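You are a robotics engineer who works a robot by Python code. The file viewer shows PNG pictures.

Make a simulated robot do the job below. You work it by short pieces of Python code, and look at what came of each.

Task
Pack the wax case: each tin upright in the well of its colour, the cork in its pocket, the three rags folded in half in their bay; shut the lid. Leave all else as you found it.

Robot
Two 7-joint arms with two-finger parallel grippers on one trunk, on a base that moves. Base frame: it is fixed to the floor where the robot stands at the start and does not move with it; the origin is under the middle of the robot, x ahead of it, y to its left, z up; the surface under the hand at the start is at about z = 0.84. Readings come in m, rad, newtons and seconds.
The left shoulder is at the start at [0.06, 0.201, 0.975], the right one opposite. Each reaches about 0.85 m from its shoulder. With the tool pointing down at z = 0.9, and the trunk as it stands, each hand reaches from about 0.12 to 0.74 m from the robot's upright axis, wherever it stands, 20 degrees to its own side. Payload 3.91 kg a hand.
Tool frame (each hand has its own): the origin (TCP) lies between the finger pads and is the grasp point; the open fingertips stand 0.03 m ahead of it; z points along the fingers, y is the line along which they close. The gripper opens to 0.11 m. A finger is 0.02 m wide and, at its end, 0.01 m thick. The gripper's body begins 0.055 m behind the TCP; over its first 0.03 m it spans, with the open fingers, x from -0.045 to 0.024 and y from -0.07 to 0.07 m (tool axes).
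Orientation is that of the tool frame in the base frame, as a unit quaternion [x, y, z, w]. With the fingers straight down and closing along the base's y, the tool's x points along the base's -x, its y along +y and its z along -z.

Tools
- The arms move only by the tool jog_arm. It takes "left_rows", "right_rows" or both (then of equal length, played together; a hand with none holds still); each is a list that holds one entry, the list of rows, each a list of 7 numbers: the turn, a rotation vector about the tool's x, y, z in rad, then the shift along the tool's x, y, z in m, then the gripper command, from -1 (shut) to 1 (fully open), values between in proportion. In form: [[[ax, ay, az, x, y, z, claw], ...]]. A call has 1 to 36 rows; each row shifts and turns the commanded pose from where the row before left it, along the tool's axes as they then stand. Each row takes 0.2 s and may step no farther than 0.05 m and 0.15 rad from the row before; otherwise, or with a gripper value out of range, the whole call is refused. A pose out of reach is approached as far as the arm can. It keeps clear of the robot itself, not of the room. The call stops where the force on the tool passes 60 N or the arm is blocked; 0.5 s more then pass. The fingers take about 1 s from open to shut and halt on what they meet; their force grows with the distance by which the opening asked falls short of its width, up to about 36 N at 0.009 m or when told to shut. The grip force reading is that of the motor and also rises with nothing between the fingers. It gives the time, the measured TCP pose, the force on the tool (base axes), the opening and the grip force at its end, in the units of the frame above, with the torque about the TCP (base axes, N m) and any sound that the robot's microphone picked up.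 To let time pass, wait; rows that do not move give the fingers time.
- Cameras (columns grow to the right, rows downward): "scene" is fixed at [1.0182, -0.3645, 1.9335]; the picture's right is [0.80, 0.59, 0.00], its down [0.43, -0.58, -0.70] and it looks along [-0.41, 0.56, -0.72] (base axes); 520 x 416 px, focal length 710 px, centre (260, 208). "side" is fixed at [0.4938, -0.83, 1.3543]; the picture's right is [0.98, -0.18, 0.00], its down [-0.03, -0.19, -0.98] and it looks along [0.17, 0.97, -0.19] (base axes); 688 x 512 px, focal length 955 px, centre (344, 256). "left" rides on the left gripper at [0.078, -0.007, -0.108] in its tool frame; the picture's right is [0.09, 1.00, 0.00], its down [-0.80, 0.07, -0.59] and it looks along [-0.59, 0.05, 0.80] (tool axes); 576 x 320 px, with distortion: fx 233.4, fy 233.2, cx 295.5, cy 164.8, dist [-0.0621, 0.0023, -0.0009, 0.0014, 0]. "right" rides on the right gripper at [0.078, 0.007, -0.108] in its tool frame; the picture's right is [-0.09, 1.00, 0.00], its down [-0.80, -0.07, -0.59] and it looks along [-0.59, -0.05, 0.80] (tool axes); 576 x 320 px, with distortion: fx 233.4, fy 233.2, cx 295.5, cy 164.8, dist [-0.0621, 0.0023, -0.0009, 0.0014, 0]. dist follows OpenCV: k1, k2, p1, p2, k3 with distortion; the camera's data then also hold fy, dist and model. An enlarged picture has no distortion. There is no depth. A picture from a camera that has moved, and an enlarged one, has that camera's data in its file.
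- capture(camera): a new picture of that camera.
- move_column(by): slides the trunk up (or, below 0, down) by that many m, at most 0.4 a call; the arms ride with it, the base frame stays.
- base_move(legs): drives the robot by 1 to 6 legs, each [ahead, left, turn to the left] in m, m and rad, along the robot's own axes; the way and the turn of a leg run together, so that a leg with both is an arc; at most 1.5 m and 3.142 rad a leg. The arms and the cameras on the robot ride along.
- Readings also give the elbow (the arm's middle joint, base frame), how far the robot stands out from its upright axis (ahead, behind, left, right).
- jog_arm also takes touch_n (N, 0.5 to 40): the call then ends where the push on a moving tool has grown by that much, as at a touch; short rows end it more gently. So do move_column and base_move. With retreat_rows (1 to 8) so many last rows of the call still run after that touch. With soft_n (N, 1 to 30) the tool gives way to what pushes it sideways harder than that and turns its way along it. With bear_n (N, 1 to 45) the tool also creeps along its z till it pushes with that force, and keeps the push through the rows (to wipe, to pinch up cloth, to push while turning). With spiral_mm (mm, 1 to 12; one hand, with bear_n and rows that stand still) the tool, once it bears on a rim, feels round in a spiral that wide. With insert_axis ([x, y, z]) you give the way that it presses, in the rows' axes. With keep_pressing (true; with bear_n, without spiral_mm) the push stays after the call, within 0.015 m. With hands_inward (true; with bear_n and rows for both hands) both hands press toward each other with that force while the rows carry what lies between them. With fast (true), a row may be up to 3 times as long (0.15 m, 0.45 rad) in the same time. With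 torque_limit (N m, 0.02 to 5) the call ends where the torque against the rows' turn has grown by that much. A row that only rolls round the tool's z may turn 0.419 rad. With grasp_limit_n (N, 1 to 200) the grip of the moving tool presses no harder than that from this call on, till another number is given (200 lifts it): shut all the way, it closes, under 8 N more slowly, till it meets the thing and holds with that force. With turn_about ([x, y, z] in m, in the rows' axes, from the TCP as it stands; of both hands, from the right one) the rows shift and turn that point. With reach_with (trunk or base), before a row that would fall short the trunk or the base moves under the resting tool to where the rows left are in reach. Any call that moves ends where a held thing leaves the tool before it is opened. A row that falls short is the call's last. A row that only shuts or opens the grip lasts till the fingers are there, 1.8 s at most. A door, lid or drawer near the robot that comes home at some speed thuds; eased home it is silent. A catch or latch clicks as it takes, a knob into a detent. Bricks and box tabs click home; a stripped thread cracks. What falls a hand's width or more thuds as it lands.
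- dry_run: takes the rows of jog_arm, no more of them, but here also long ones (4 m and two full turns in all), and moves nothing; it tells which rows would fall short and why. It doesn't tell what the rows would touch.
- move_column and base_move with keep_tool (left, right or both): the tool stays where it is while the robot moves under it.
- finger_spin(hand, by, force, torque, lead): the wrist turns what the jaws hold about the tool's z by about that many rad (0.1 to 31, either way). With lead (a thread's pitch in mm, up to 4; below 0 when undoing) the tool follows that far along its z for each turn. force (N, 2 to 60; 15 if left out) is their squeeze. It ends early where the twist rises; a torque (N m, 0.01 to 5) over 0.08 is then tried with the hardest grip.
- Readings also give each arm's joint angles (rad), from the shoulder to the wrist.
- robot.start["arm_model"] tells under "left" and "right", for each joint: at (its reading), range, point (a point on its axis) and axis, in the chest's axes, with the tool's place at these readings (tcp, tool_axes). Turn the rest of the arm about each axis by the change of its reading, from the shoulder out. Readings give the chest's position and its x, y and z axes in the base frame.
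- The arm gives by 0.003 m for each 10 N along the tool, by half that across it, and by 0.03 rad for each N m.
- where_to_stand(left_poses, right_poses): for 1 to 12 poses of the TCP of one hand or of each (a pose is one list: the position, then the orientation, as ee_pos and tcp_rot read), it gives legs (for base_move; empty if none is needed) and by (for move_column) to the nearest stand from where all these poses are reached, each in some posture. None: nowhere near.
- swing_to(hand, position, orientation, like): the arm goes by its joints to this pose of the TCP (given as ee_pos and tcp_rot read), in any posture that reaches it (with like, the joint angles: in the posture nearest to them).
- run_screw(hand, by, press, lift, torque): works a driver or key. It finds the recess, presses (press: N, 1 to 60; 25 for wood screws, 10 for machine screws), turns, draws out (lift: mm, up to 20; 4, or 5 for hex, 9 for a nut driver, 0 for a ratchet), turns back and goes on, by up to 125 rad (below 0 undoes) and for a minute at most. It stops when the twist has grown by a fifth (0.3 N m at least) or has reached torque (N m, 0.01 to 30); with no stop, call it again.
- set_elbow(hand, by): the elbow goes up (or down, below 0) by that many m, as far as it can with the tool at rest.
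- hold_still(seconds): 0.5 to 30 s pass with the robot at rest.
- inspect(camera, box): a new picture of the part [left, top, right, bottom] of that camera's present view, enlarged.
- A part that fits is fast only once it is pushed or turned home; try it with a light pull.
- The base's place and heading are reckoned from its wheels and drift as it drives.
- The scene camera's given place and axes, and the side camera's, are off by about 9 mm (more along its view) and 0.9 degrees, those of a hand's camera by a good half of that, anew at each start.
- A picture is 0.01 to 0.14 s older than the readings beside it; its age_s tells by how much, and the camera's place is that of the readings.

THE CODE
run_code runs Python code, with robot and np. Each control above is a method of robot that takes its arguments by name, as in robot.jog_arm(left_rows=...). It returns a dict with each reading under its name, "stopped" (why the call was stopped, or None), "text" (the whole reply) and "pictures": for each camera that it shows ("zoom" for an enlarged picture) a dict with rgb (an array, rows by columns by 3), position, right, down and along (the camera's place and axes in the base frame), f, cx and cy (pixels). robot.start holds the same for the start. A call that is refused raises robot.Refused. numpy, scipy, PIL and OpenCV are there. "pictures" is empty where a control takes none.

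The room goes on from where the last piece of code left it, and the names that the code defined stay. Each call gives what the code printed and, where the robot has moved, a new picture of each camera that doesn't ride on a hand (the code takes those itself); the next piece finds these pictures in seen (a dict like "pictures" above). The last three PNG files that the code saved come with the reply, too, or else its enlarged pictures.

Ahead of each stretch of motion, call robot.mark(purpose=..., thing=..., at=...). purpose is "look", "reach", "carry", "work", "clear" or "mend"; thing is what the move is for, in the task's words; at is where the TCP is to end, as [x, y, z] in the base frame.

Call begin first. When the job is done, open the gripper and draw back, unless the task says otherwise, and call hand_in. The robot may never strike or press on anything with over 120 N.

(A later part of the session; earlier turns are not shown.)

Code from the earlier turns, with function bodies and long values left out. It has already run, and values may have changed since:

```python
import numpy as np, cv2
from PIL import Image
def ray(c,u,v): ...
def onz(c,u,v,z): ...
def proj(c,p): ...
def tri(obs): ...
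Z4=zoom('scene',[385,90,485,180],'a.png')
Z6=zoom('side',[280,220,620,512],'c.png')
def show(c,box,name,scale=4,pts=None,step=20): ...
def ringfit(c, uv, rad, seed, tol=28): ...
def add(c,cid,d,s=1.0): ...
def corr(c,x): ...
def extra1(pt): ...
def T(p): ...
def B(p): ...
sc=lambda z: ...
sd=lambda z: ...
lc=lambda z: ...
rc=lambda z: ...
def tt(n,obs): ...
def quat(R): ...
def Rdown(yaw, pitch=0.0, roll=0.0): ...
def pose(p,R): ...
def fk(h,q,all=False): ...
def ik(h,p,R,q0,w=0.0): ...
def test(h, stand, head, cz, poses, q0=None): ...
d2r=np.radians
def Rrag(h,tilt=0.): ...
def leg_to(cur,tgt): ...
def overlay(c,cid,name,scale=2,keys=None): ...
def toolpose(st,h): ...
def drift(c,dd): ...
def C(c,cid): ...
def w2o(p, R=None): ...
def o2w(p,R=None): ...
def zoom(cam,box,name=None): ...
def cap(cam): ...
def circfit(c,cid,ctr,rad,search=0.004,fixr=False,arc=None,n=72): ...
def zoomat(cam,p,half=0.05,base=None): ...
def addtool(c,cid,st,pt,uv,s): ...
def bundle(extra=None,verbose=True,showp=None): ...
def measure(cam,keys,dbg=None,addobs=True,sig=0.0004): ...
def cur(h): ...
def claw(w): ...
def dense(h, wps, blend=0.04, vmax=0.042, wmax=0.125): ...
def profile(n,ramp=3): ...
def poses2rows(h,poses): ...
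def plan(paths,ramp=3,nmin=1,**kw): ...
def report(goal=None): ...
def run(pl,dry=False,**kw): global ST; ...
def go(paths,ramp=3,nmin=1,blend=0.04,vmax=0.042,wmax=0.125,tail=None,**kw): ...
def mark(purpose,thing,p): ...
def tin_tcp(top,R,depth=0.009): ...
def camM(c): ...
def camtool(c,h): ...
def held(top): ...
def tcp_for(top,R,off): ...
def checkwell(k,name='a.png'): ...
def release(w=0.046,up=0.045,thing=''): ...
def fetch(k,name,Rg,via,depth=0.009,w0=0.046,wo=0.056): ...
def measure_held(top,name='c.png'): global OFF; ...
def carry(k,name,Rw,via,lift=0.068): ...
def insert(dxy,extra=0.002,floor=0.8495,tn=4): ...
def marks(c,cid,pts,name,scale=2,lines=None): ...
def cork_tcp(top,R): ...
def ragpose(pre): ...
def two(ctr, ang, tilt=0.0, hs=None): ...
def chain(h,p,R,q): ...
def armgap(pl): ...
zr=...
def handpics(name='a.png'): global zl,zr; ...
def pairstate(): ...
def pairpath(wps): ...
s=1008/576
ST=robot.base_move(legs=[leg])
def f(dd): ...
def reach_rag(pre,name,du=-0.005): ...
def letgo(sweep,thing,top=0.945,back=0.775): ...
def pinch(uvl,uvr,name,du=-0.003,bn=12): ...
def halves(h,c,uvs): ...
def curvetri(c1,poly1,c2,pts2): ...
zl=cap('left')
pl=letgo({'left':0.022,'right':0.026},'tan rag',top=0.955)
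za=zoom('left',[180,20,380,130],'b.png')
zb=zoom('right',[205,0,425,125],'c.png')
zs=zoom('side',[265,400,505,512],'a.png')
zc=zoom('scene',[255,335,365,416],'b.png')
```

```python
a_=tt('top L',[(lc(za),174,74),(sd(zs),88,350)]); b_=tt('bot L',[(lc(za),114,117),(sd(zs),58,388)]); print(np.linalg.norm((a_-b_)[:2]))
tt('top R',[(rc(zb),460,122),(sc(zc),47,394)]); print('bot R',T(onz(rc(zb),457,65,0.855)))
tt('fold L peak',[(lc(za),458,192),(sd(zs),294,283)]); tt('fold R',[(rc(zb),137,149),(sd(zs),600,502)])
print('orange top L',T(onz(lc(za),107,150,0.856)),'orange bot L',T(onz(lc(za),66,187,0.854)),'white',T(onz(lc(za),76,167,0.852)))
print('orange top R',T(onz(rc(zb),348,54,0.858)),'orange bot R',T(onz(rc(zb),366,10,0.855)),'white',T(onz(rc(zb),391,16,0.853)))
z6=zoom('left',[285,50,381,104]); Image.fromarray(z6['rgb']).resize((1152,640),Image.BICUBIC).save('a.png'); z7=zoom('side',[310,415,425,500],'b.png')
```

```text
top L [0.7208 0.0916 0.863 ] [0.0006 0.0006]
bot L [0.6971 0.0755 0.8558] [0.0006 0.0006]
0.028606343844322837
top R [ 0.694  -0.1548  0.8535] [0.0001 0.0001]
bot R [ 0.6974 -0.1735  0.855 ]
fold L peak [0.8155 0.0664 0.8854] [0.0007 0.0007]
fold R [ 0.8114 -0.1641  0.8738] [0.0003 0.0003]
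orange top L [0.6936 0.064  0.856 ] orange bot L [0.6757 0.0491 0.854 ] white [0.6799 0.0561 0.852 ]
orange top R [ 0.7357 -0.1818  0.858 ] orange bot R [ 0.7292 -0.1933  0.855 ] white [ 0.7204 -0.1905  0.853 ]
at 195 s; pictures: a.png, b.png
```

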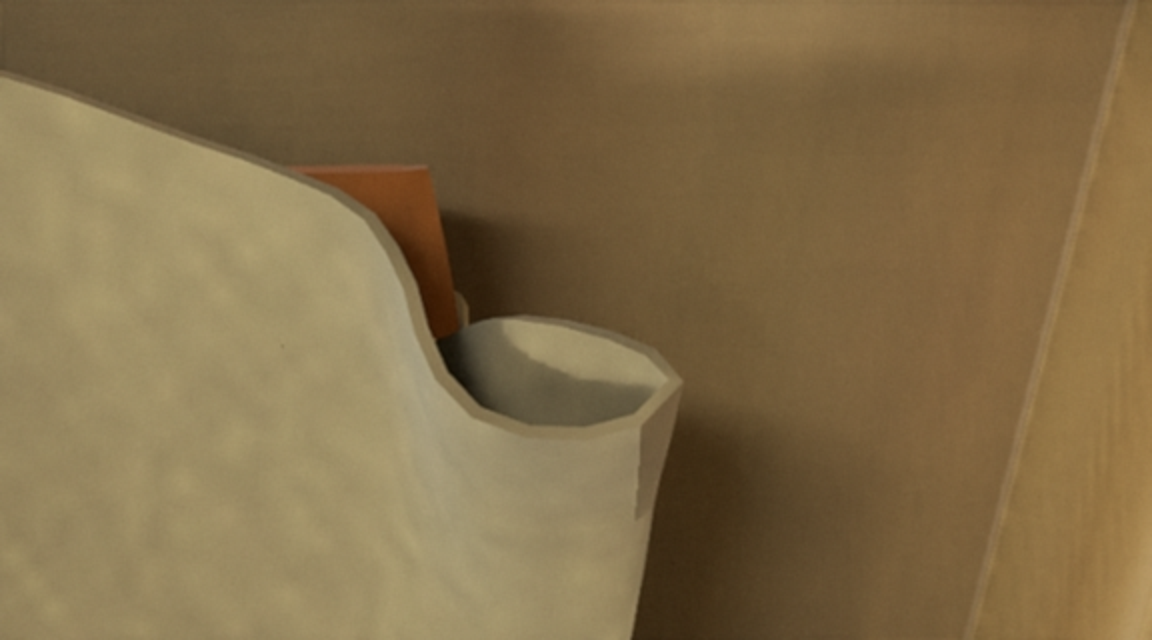

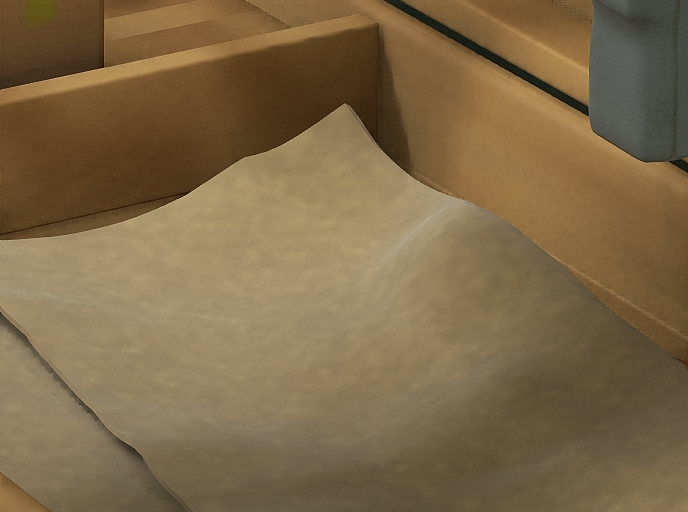

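```python
zh1=zoom('side',[450,450,530,510],'a.png'); zh2=zoom('right',[185,85,265,160],'b.png'); zh3=zoom('scene',[350,370,400,416],'c.png')
```

```text
at 195 s; pictures: a.png, b.png, c.png
```

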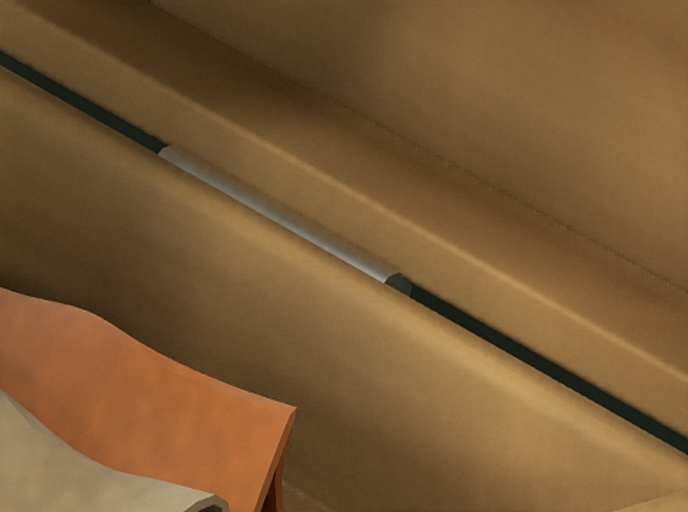

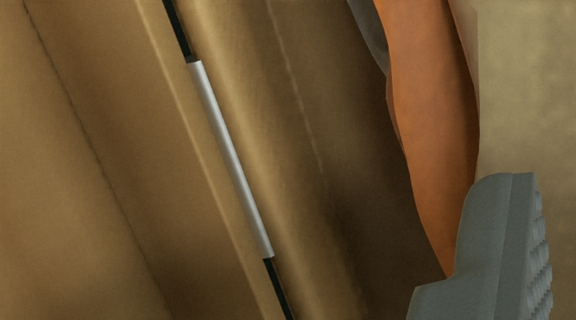

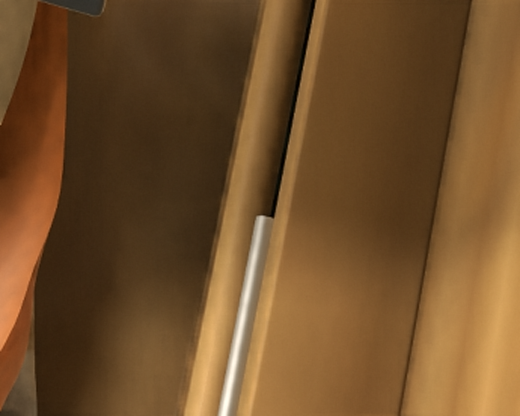

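```python
tt('hinge R end',[(sd(zh1),398,286),(rc(zh2),194,63)])
tt('hinge L end',[(sd(zh1),168,156),(rc(zh2),267,258),(sc(zh3),264,217)])
zH=zoom('scene',[400,190,500,290]); zH2=zoom('side',[380,225,495,310])
tt('handle top L',[(sc(zH),294,107),(sd(zH2),205,145)])
print('bar line'); curvetri(sc(zH),[(295,115),(290,160),(284,210),(277,262)],sd(zH2),[(240,152),(300,168),(360,186),(390,194)])
tt('lid rim top L',[(sc(Z4),359,174),(sd(Z6),103,37)])
```

```text
hinge R end [ 0.8668 -0.1345  0.8795] [0.0004 0.0004]
hinge L end [ 0.8644 -0.0865  0.8818] [0.0008 0.0015 0.0011]
handle top L [0.9283 0.1289 1.112 ] [0.0002 0.0002]
bar line
[0.9289 0.1153 1.1124] 0.0001
[0.9291 0.0921 1.1125] 0.0001
[0.9293 0.0696 1.1122] 0.0
[0.9293 0.0585 1.1123] 0.0001
lid rim top L [0.9083 0.3858 1.0847] [0.0005 0.0005]
at 195 s; pictures: 413_zoom.png, 414_zoom.png
```

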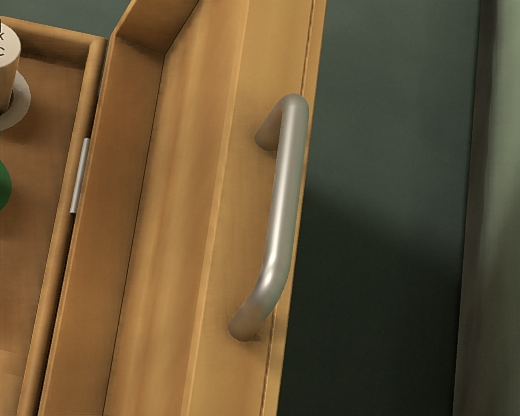

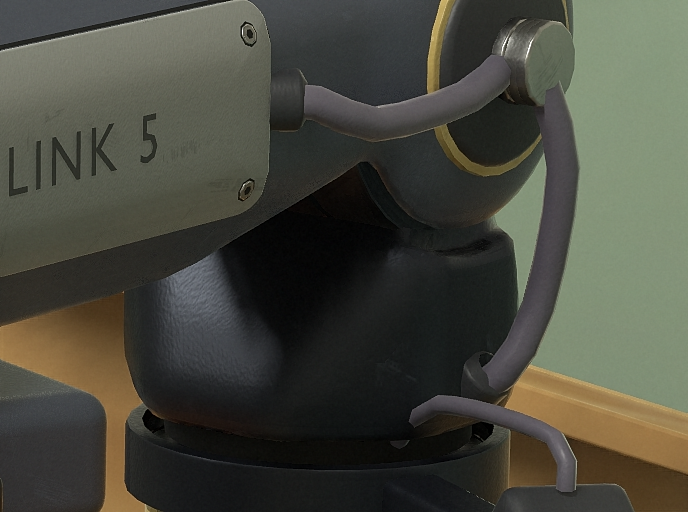

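```python
HG=np.array([0.8655,0.086,0.881]); BAR=np.array([0.929,0.086,1.1123]); RAD=np.hypot(*(BAR-HG)[[0,2]]); TH0=np.arctan2(BAR[2]-HG[2],-(BAR[0]-HG[0])); TH1=d2r(3.45); print(RAD,np.degrees(TH0))
def lidpose(th,tilt):
    b=HG+RAD*np.array([-np.cos(th),0,np.sin(th)]); R=Rrag('left',tilt); return b-0.018*R[:,2],R
def tiltof(th): return np.interp(th,[TH1,TH0],[d2r(45),d2r(58)])
b=ST['robot x, y, heading']; stand=T(o2w([b[0],b[1],0]))[:2]
test('left',stand,0,0.974,[(str(a),*lidpose(d2r(a),tiltof(d2r(a)))) for a in (105,95,80,60,40,20,3.5)],ST['left_joint angles'])
pg,Rg=lidpose(TH0,tiltof(TH0)); pre=pg-0.04*Rg[:,2]; g=claw(0.028)
paths={'left':[([0.775,0.07,1.09],Rrag('left',d2r(35)),g),(pre+[-0.03,0,0.008],Rg,g),(pre,Rg,g)],'right':[([0.70,-0.17,1.0],Rrag('right'),None),([0.46,-0.28,1.03],Rrag('right'),None)]}
pl=plan(paths,blend=0.05); print(armgap(pl)); run(pl,dry=True)
print(np.array([np.append(p+0.03*R[:,2],p-0.2*R[:,2]) for p,R,_ in pl['left']]).round(3))
```

```text
0.23985816642340954 105.35149150443443
  105      err 0.0001 [-0.25  0.78  0.1   0.88 -0.86  0.67 -1.02] elbow [0.44 0.19 1.22]
  95       err 0.0000 [-0.28  0.65  0.07  1.07 -0.88  0.66 -0.95] elbow [0.41 0.2  1.25]
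  80       err 0.0000 [-0.34  0.47  0.03  1.33 -0.93  0.65 -0.83] elbow [0.36 0.21 1.28]
  60       err 0.0000 [-0.42  0.29 -0.02  1.65 -1.02  0.63 -0.65] elbow [0.3  0.23 1.29]
  40       err 0.0000 [-0.49  0.19 -0.06  1.94 -1.19  0.58 -0.4 ] elbow [0.27 0.24 1.3 ]
  20       err 0.0000 [-0.52  0.21 -0.11  2.16 -1.49  0.51 -0.03] elbow [0.27 0.24 1.3 ]
  3.5      err 0.0000 [-0.48  0.35 -0.14  2.27 -1.91  0.48  0.43] elbow [0.32 0.22 1.29]
[0.176 0.189 0.21  0.234 0.258 0.282 0.307 0.336 0.37  0.403 0.403 0.403]
12 rows every row is in reach
[[0.776 0.045 0.959 0.771 0.045 1.189]
 [0.778 0.048 0.97  0.759 0.048 1.199]
 [0.781 0.052 0.987 0.739 0.052 1.214]
 [0.784 0.057 1.008 0.716 0.057 1.228]
 [0.788 0.062 1.029 0.695 0.062 1.239]
 [0.796 0.067 1.05  0.679 0.067 1.248]
 [0.807 0.071 1.071 0.669 0.071 1.254]
 [0.825 0.076 1.091 0.666 0.076 1.258]
 [0.849 0.081 1.111 0.672 0.081 1.258]
 [0.877 0.085 1.127 0.686 0.085 1.255]
 [0.898 0.086 1.129 0.703 0.086 1.251]
 [0.905 0.086 1.127 0.71  0.086 1.249]]
at 195 s; pictures: scene, side
```

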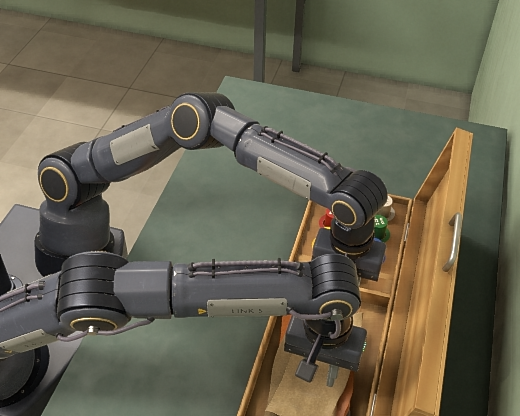

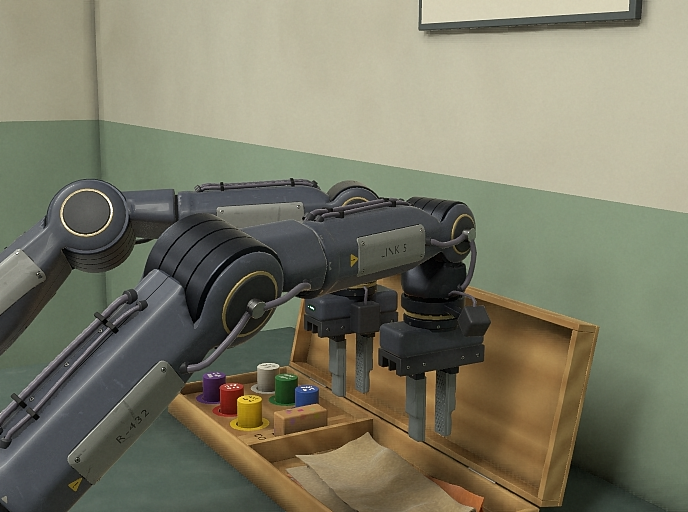

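```python
def tiltof(th): return np.interp(th,[TH1,TH0],[d2r(32),d2r(58)])
mark('reach','lid',pg); run(pl)
zl=cap('left'); marks(zl,'left',[BAR+[0,dv,0] for dv in (-0.04,-0.02,0,0.02,0.04)],'a.png')
za=zoomat('left',B(BAR),0.05,zl); marks(za,'left',[BAR+[0,dv,0] for dv in (-0.04,-0.02,0,0.02,0.04)],'b.png')
zs=zoom('side',[340,190,500,310],'c.png')
```

```text
left at [0.8796 0.0859 1.1427] w 0.0266 gf 0.0 F [-0.5  0.5 -0.5] err mm [-0.2 -0.1 -0.3] rot [0.    0.001 0.002] q [-0.25  0.66  0.15  1.01 -0.94  0.7  -0.94]
right at [ 0.4602 -0.2812  1.0314] w 0.0243 gf 0.1 F [-0.3  1.   0.9] err mm [ 0.2 -1.2  1.4] rot [ 0.001  0.006 -0.003] q [-0.29 -0.15 -0.06  1.96 -0.35  1.43 -1.28]
t 198.1 stopped None chest z 0.9731 []
at 198 s; pictures: scene, side, a.png, b.png, c.png
```

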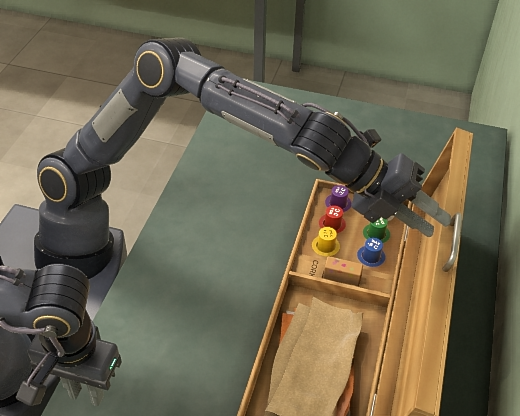

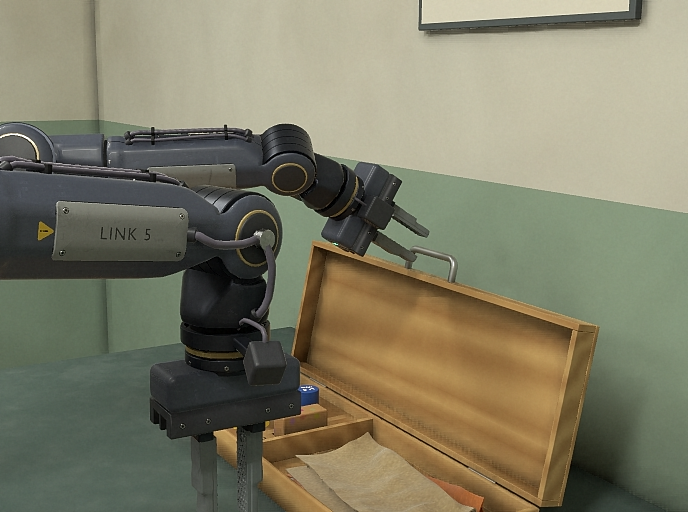

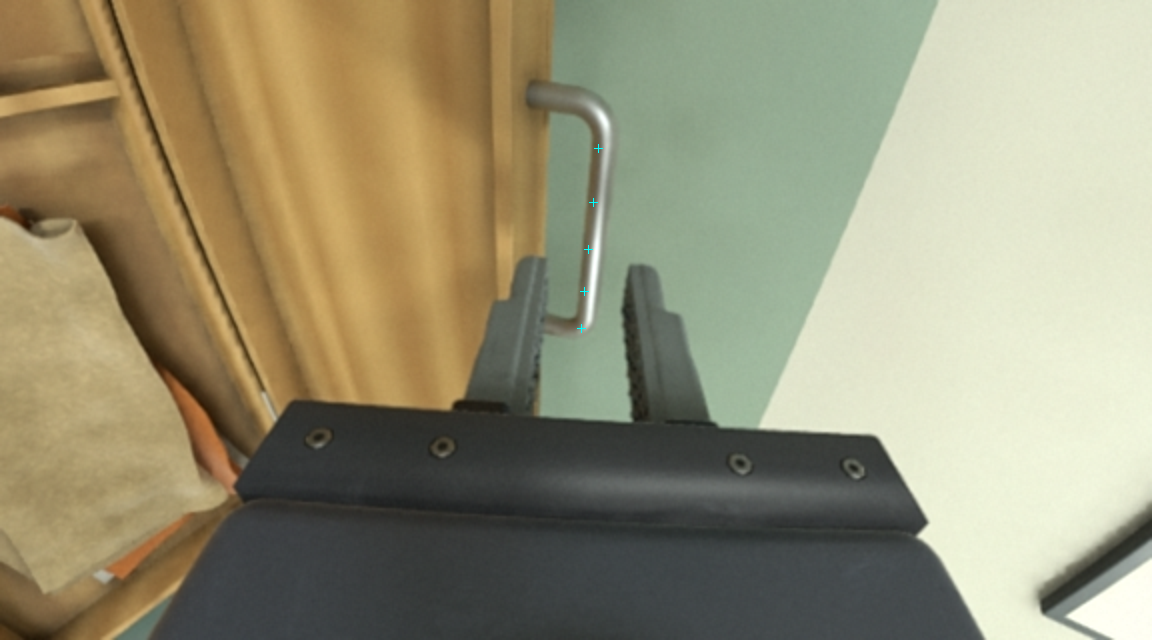

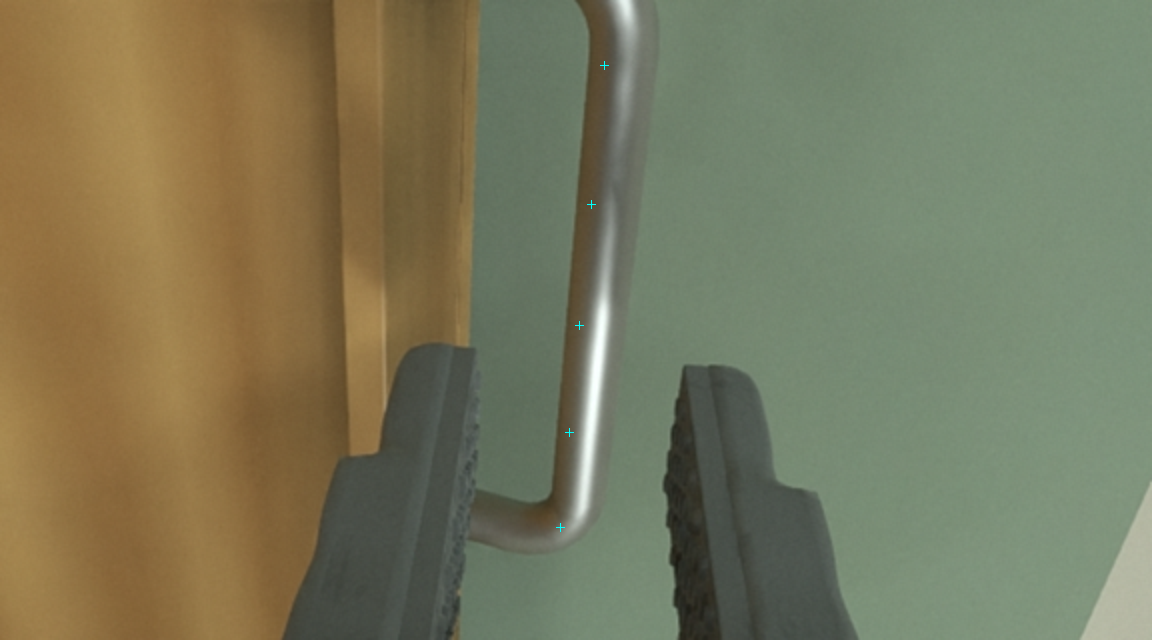

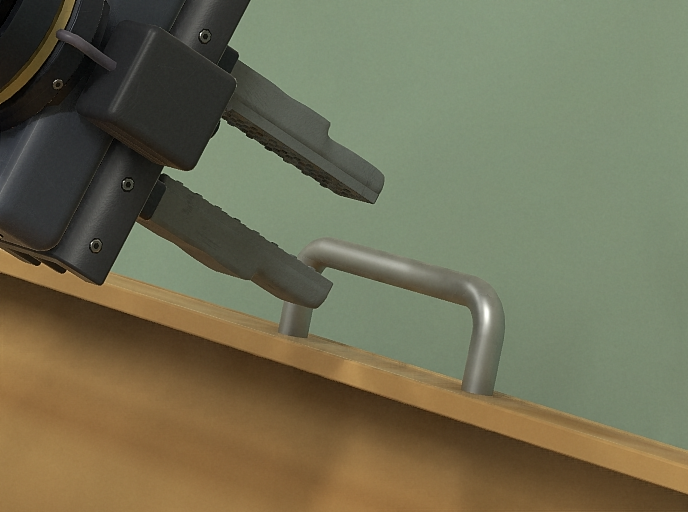

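```python
print(HG,BAR,RAD,TH0,TH1,pg)
print(cur('left'))
handpics()
```

```text
[0.8655 0.086  0.881 ] [0.929  0.086  1.1123] 0.23985816642340954 1.8387303986392152 0.06021385919380437 [0.9137 0.086  1.1218]
(array([0.8796, 0.0859, 1.1427]), array([[-0.0022,  0.5311,  0.8473],
       [ 1.    ,  0.0009,  0.002 ],
       [ 0.0003,  0.8473, -0.5311]]))
at 198 s; pictures: a.png
```

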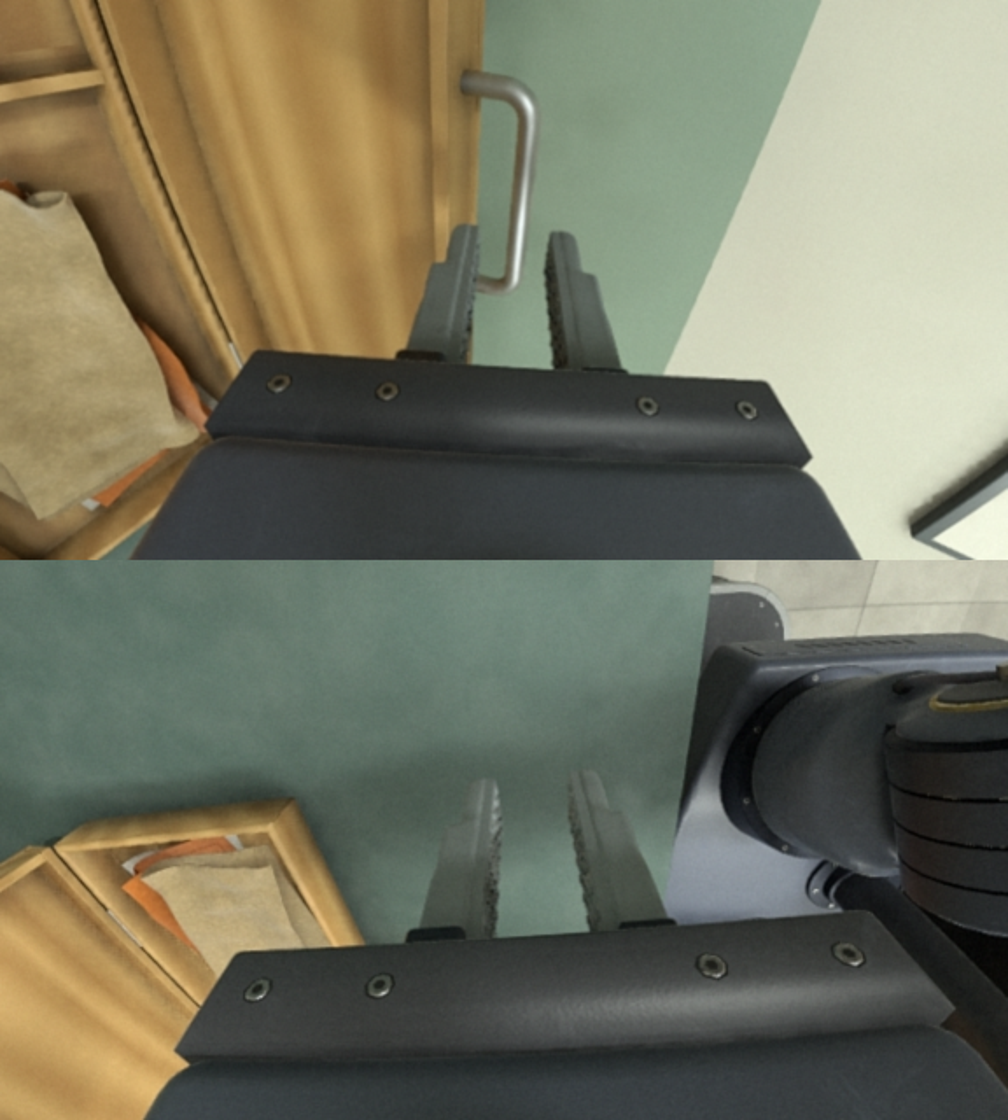

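```python
BAR=np.array([0.9306,0.086,1.115]); 
HG=np.array([0.866,0.086,0.882])
RAD=np.linalg.norm((BAR-HG)[[0,2]]); TH0=np.arctan2(BAR[2]-HG[2],-(BAR[0]-HG[0]))
print(RAD,np.degrees(TH0))
for th in np.radians([TH0*180/np.pi,90,60,30,10,3.45]):
    p,R=lidpose(th,tiltof(th)); print(round(np.degrees(th),1),p,np.degrees(tiltof(th)).round(1))
a=cap('scene'); b=cap('side')
Image.fromarray(a['rgb']).resize((1040,832),Image.BICUBIC).save('a.png')
Image.fromarray(b['rgb']).resize((1032,768),Image.BICUBIC).save('b.png')
```

```text
0.2417894952226006 105.4962051510687
105.5 [0.9153 0.086  1.1245] 58.0
90.0 [0.8514 0.086  1.1344] 54.1
60.0 [0.7321 0.086  1.1038] 46.4
30.0 [0.6453 0.086  1.0169] 38.8
10.0 [0.6179 0.086  0.939 ] 33.7
3.4 [0.6151 0.086  0.9118] 32.0
at 198 s; pictures: a.png, b.png
```

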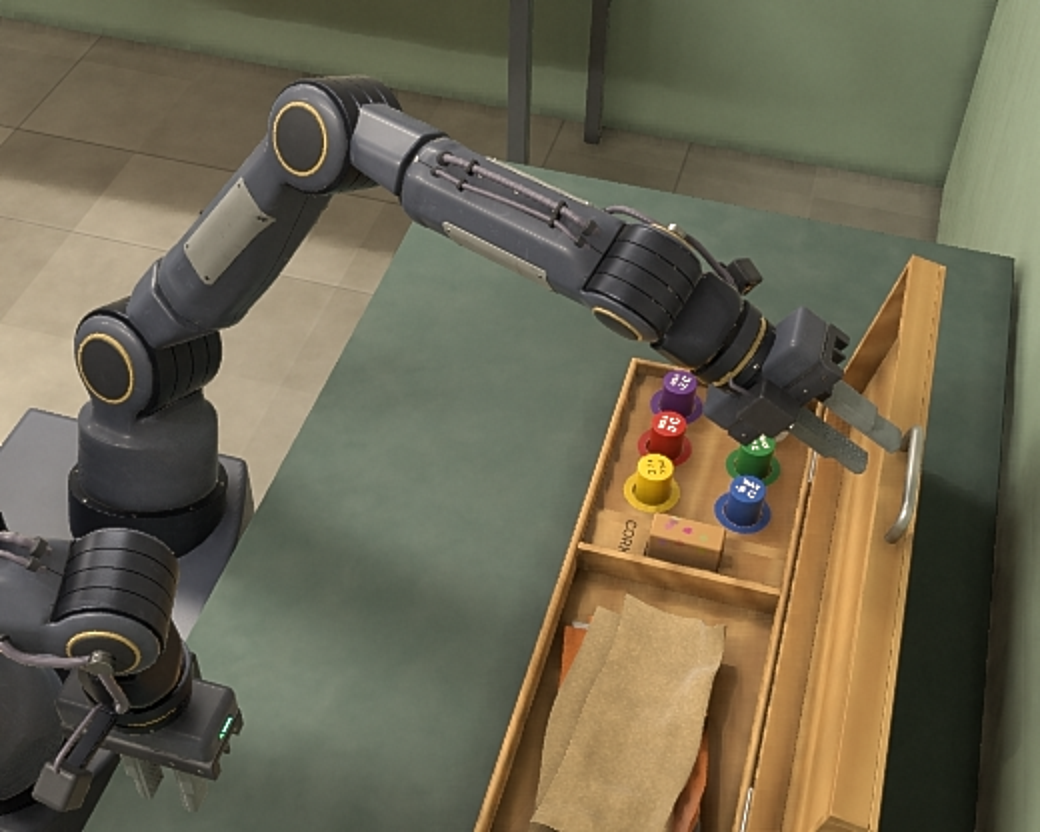

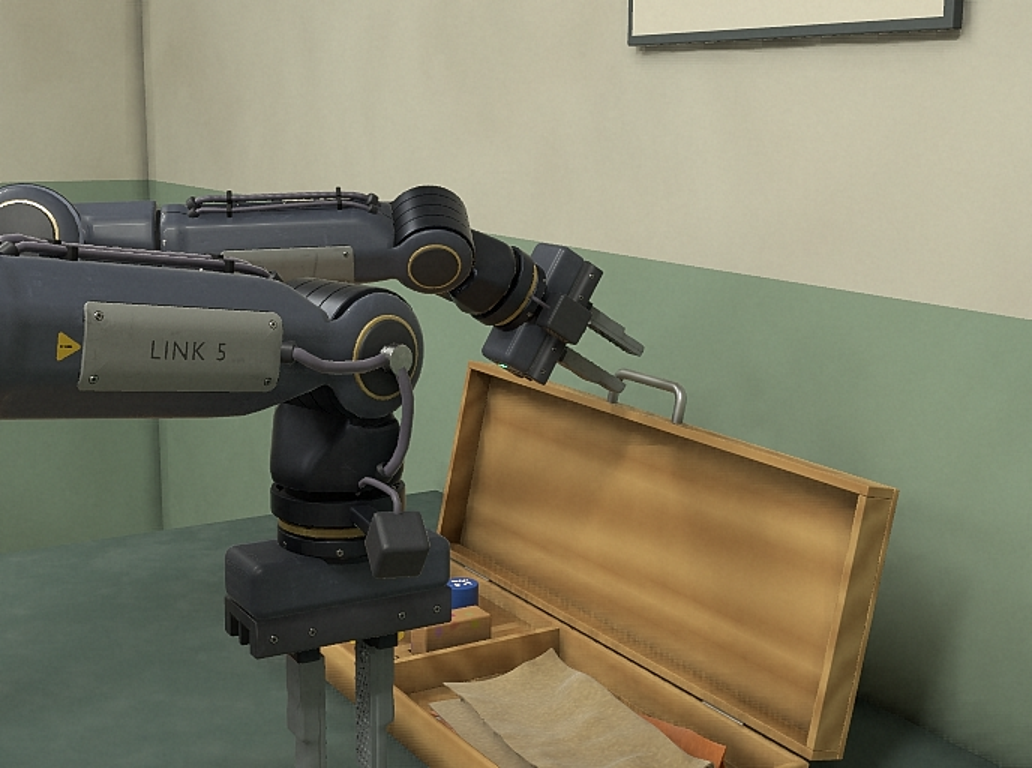

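```python
pg,Rg=lidpose(TH0,tiltof(TH0))
mark('reach','lid',pg)
p0,_=cur('left')
ps=[(p0+(pg-p0)*s,Rg,claw(0.028)) for s in (0.25,0.6,0.88,1.0)]
run({'left':ps})
handpics()
zoom('side',[330,200,500,327],'b.png')
```

```text
left at [0.9152 0.0869 1.125 ] w 0.0266 gf 0.0 F [-0.6  0.2 -0.4] err mm [-0.1  0.9  0.5] rot [0.    0.001 0.002] q [-0.22  0.78  0.17  0.85 -0.92  0.7  -1.01]
t 199.4 stopped None chest z 0.9731 []
at 199 s; pictures: scene, side, a.png, b.png
```

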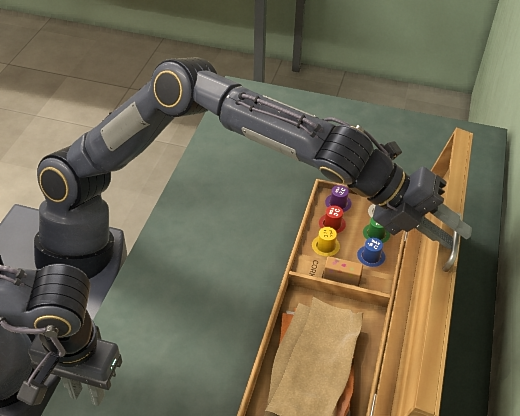

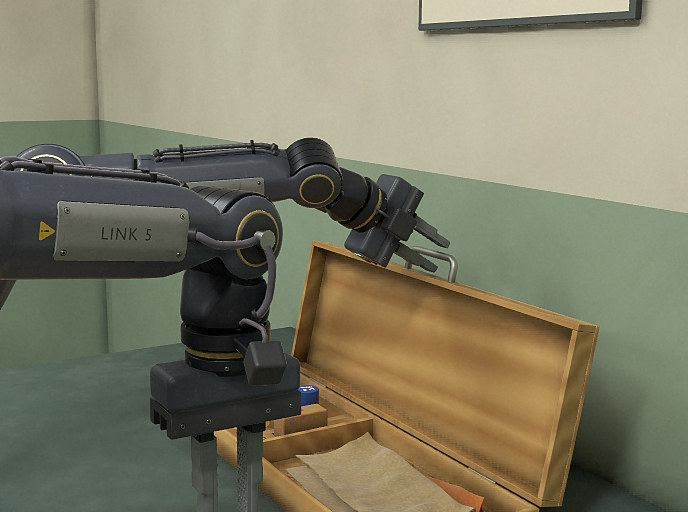

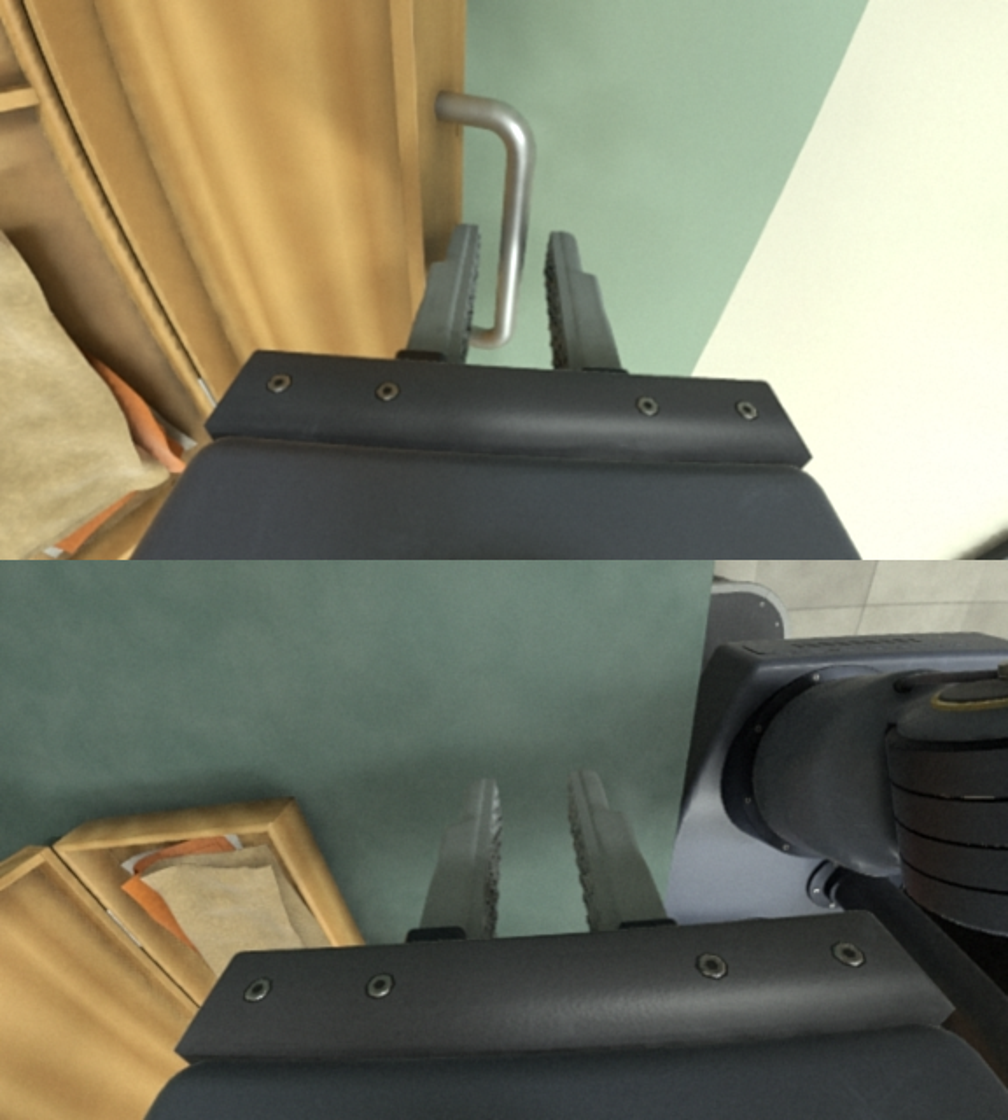

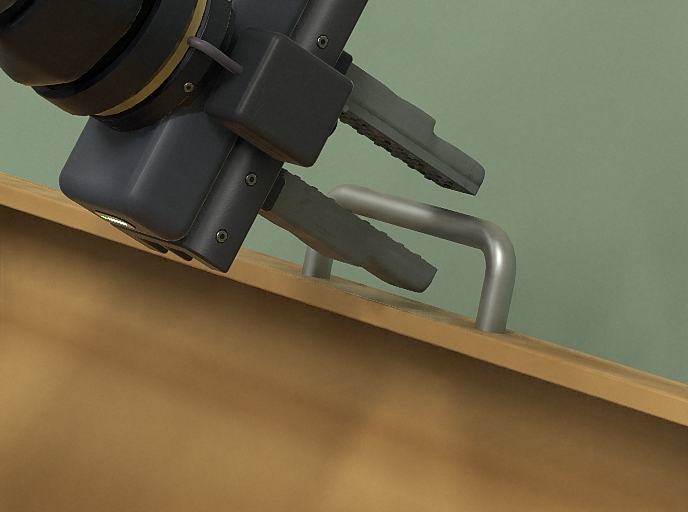

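```python
run({'left':[(pg,Rg,-1)]},grasp_limit_n=15)
print(ST['text'])
zl=cap('left'); Image.fromarray(zl['rgb']).resize((1152,640),Image.BICUBIC).save('a.png')
zoom('side',[330,200,500,327],'b.png')
```

```text
left at [0.9148 0.085  1.1235] w 0.0099 gf 15.6 F [-4.2 -1.2 -0.4] err mm [-0.5 -1.  -1. ] rot [ 0.001  0.004 -0.007] q [-0.22  0.78  0.17  0.86 -0.91  0.7  -1.02]
t 200.8 stopped None chest z 0.973 []
t: 200.8
left_ee_pos: [0.8272, 0.398, 1.1235]
left_tcp_rot: [0.503, 0.717, 0.396, 0.277]
left_force: [-3.5, -2.6, -0.4]
left_torque: [0.3, 0.1, -0.1]
left_width: 0.0099
left_gripper_force: 15.6
left_joint angles: [-0.218, 0.784, 0.171, 0.857, -0.913, 0.702, -1.018]
left_elbow: [0.351, 0.338, 1.216]
right_ee_pos: [0.5284, -0.1025, 1.0312]
right_tcp_rot: [0.82, -0.572, -0.002, 0.002]
right_force: [-0.2, 0.2, 0.4]
right_torque: [-0.03, -0.03, 0.01]
right_width: 0.0243
right_gripper_force: 0.0
right_joint angles: [-0.288, -0.147, -0.061, 1.955, -0.353, 1.428, -1.278]
right_elbow: [0.281, -0.288, 1.283]
left joints allow a turn about the tool's z of: [2.094, -4.712]
trunk travel left (down, up): [-0.418, 0.172]
robot x, y, heading: [0.1591, 0.0144, 0.351]
stands out: [0.8, 0.29, 0.31, 0.4]
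chest position: [0.1576, 0.0165, 0.973]
chest axes: [[0.9394, 0.3429, -0.0016], [-0.3429, 0.9394, 0.0004], [0.0017, 0.0001, 1.0]]
at 201 s; pictures: scene, side, a.png, b.png
```

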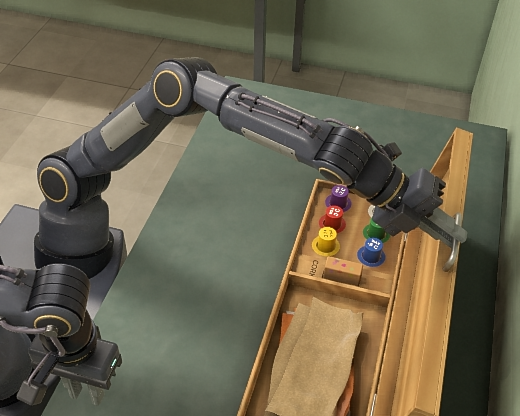

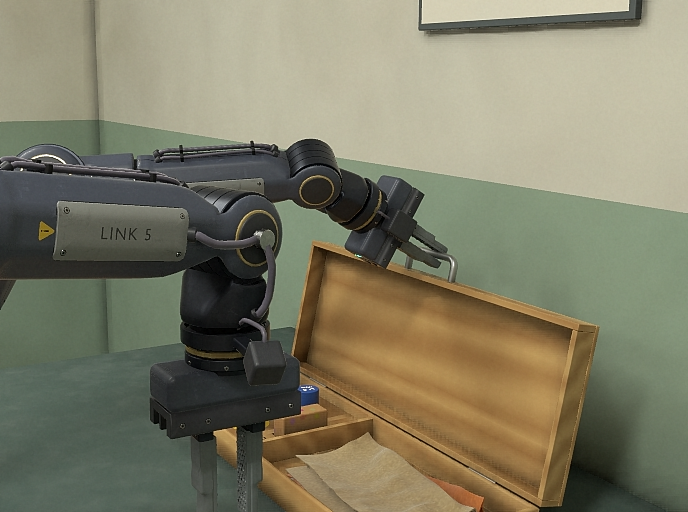

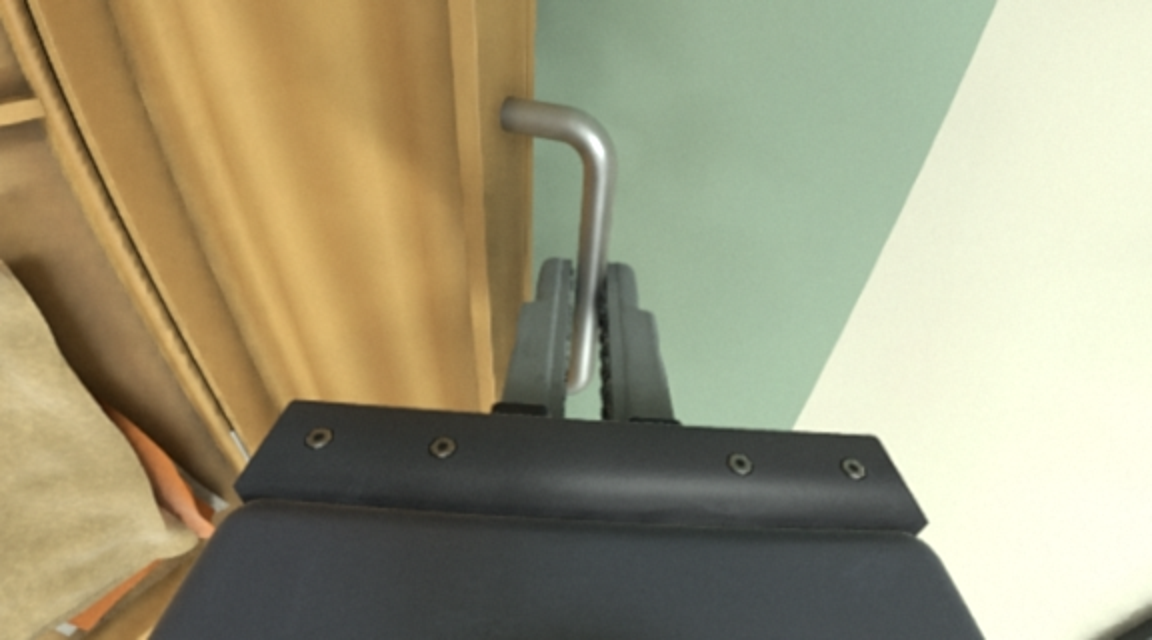

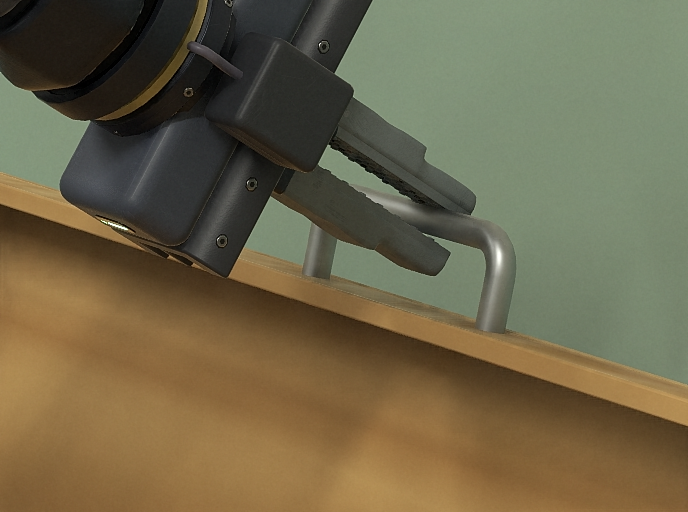

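```python
pend,_=lidpose(TH1,tiltof(TH1))
mark('work','lid',pend)
def arc(th_a,th_b,n):
    s=np.linspace(0,1,n+1)[1:]; s=0.5-0.5*np.cos(np.pi*s)
    s=0.65*s+0.35*np.linspace(0,1,n+1)[1:]
    out=[]
    for k in s:
        th=th_a+(th_b-th_a)*k; p,R=lidpose(th,tiltof(th)); out.append((p,R,-1))
    return out
ps=arc(TH0,d2r(55),11)
run({'left':ps},grasp_limit_n=15)
print(T(ST['left_torque']))
zl=cap('left'); Image.fromarray(zl['rgb']).resize((1152,640),Image.BICUBIC).save('a.png')
```

```text
left at [0.7139 0.0847 1.0934] w 0.0099 gf 15.7 F [-2.  -1.3  0.1] err mm [-0.7 -1.3  0.6] rot [-0.001 -0.007  0.003] q [-0.32  0.28  0.13  1.63 -0.92  0.77 -0.74]
t 203.5 stopped None chest z 0.9731 []
[ 0.0969 -0.0265 -0.2   ]
at 203 s; pictures: scene, side, a.png
```

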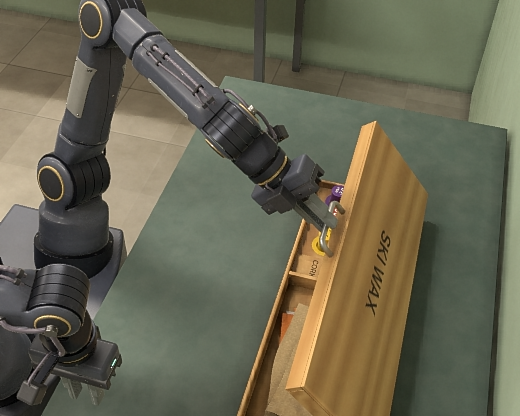

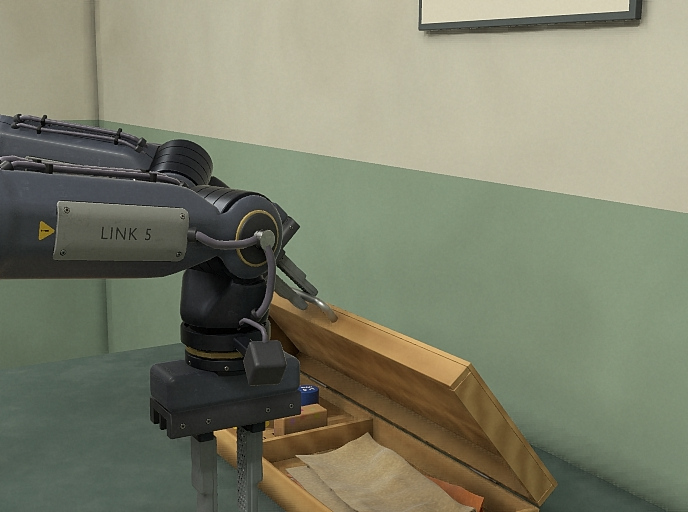

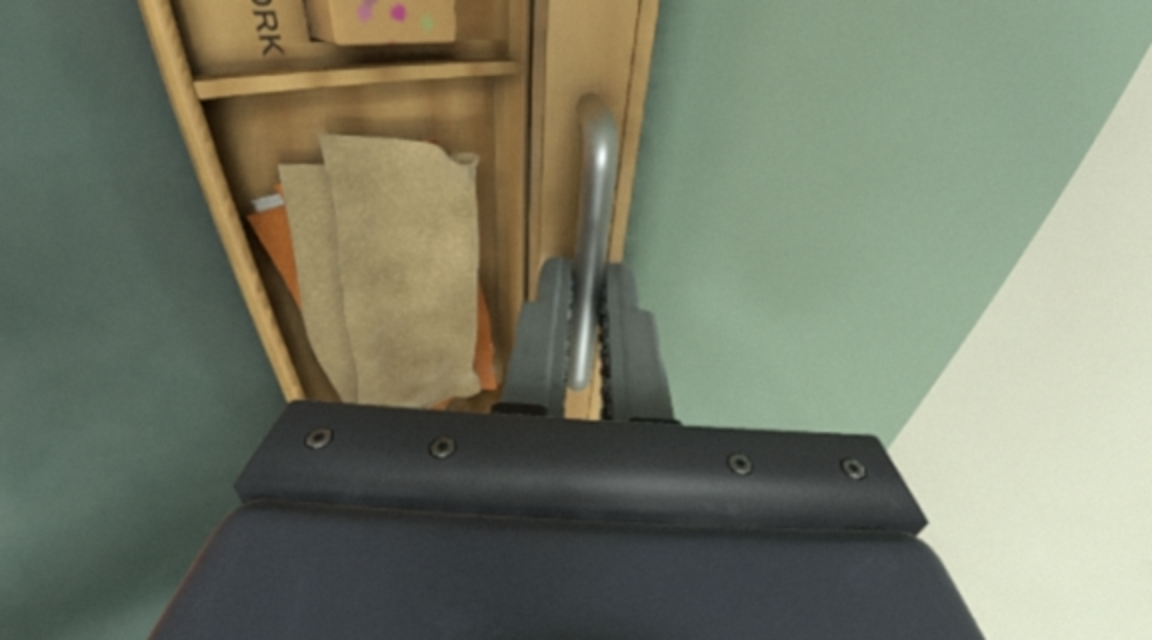

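```python
ps=arc(d2r(55),d2r(7.5),11)
run({'left':ps},grasp_limit_n=15)
print(T(ST['left_torque']))
zl=cap('left'); Image.fromarray(zl['rgb']).resize((1152,640),Image.BICUBIC).save('a.png')
zoom('side',[200,340,560,512],'b.png')
```

```text
left at [0.6179 0.0856 0.9277] w 0.0097 gf 15.6 F [ 1.6 -3.7 -2.2] err mm [ 1.4 -0.4 -1. ] rot [-0.012 -0.001  0.003] q [-0.32  0.3   0.05  2.09 -1.11  0.55 -0.37]
t 206.2 stopped None chest z 0.9731 []
[-0.2017 -0.0511  0.    ]
at 206 s; pictures: scene, side, a.png, b.png
```

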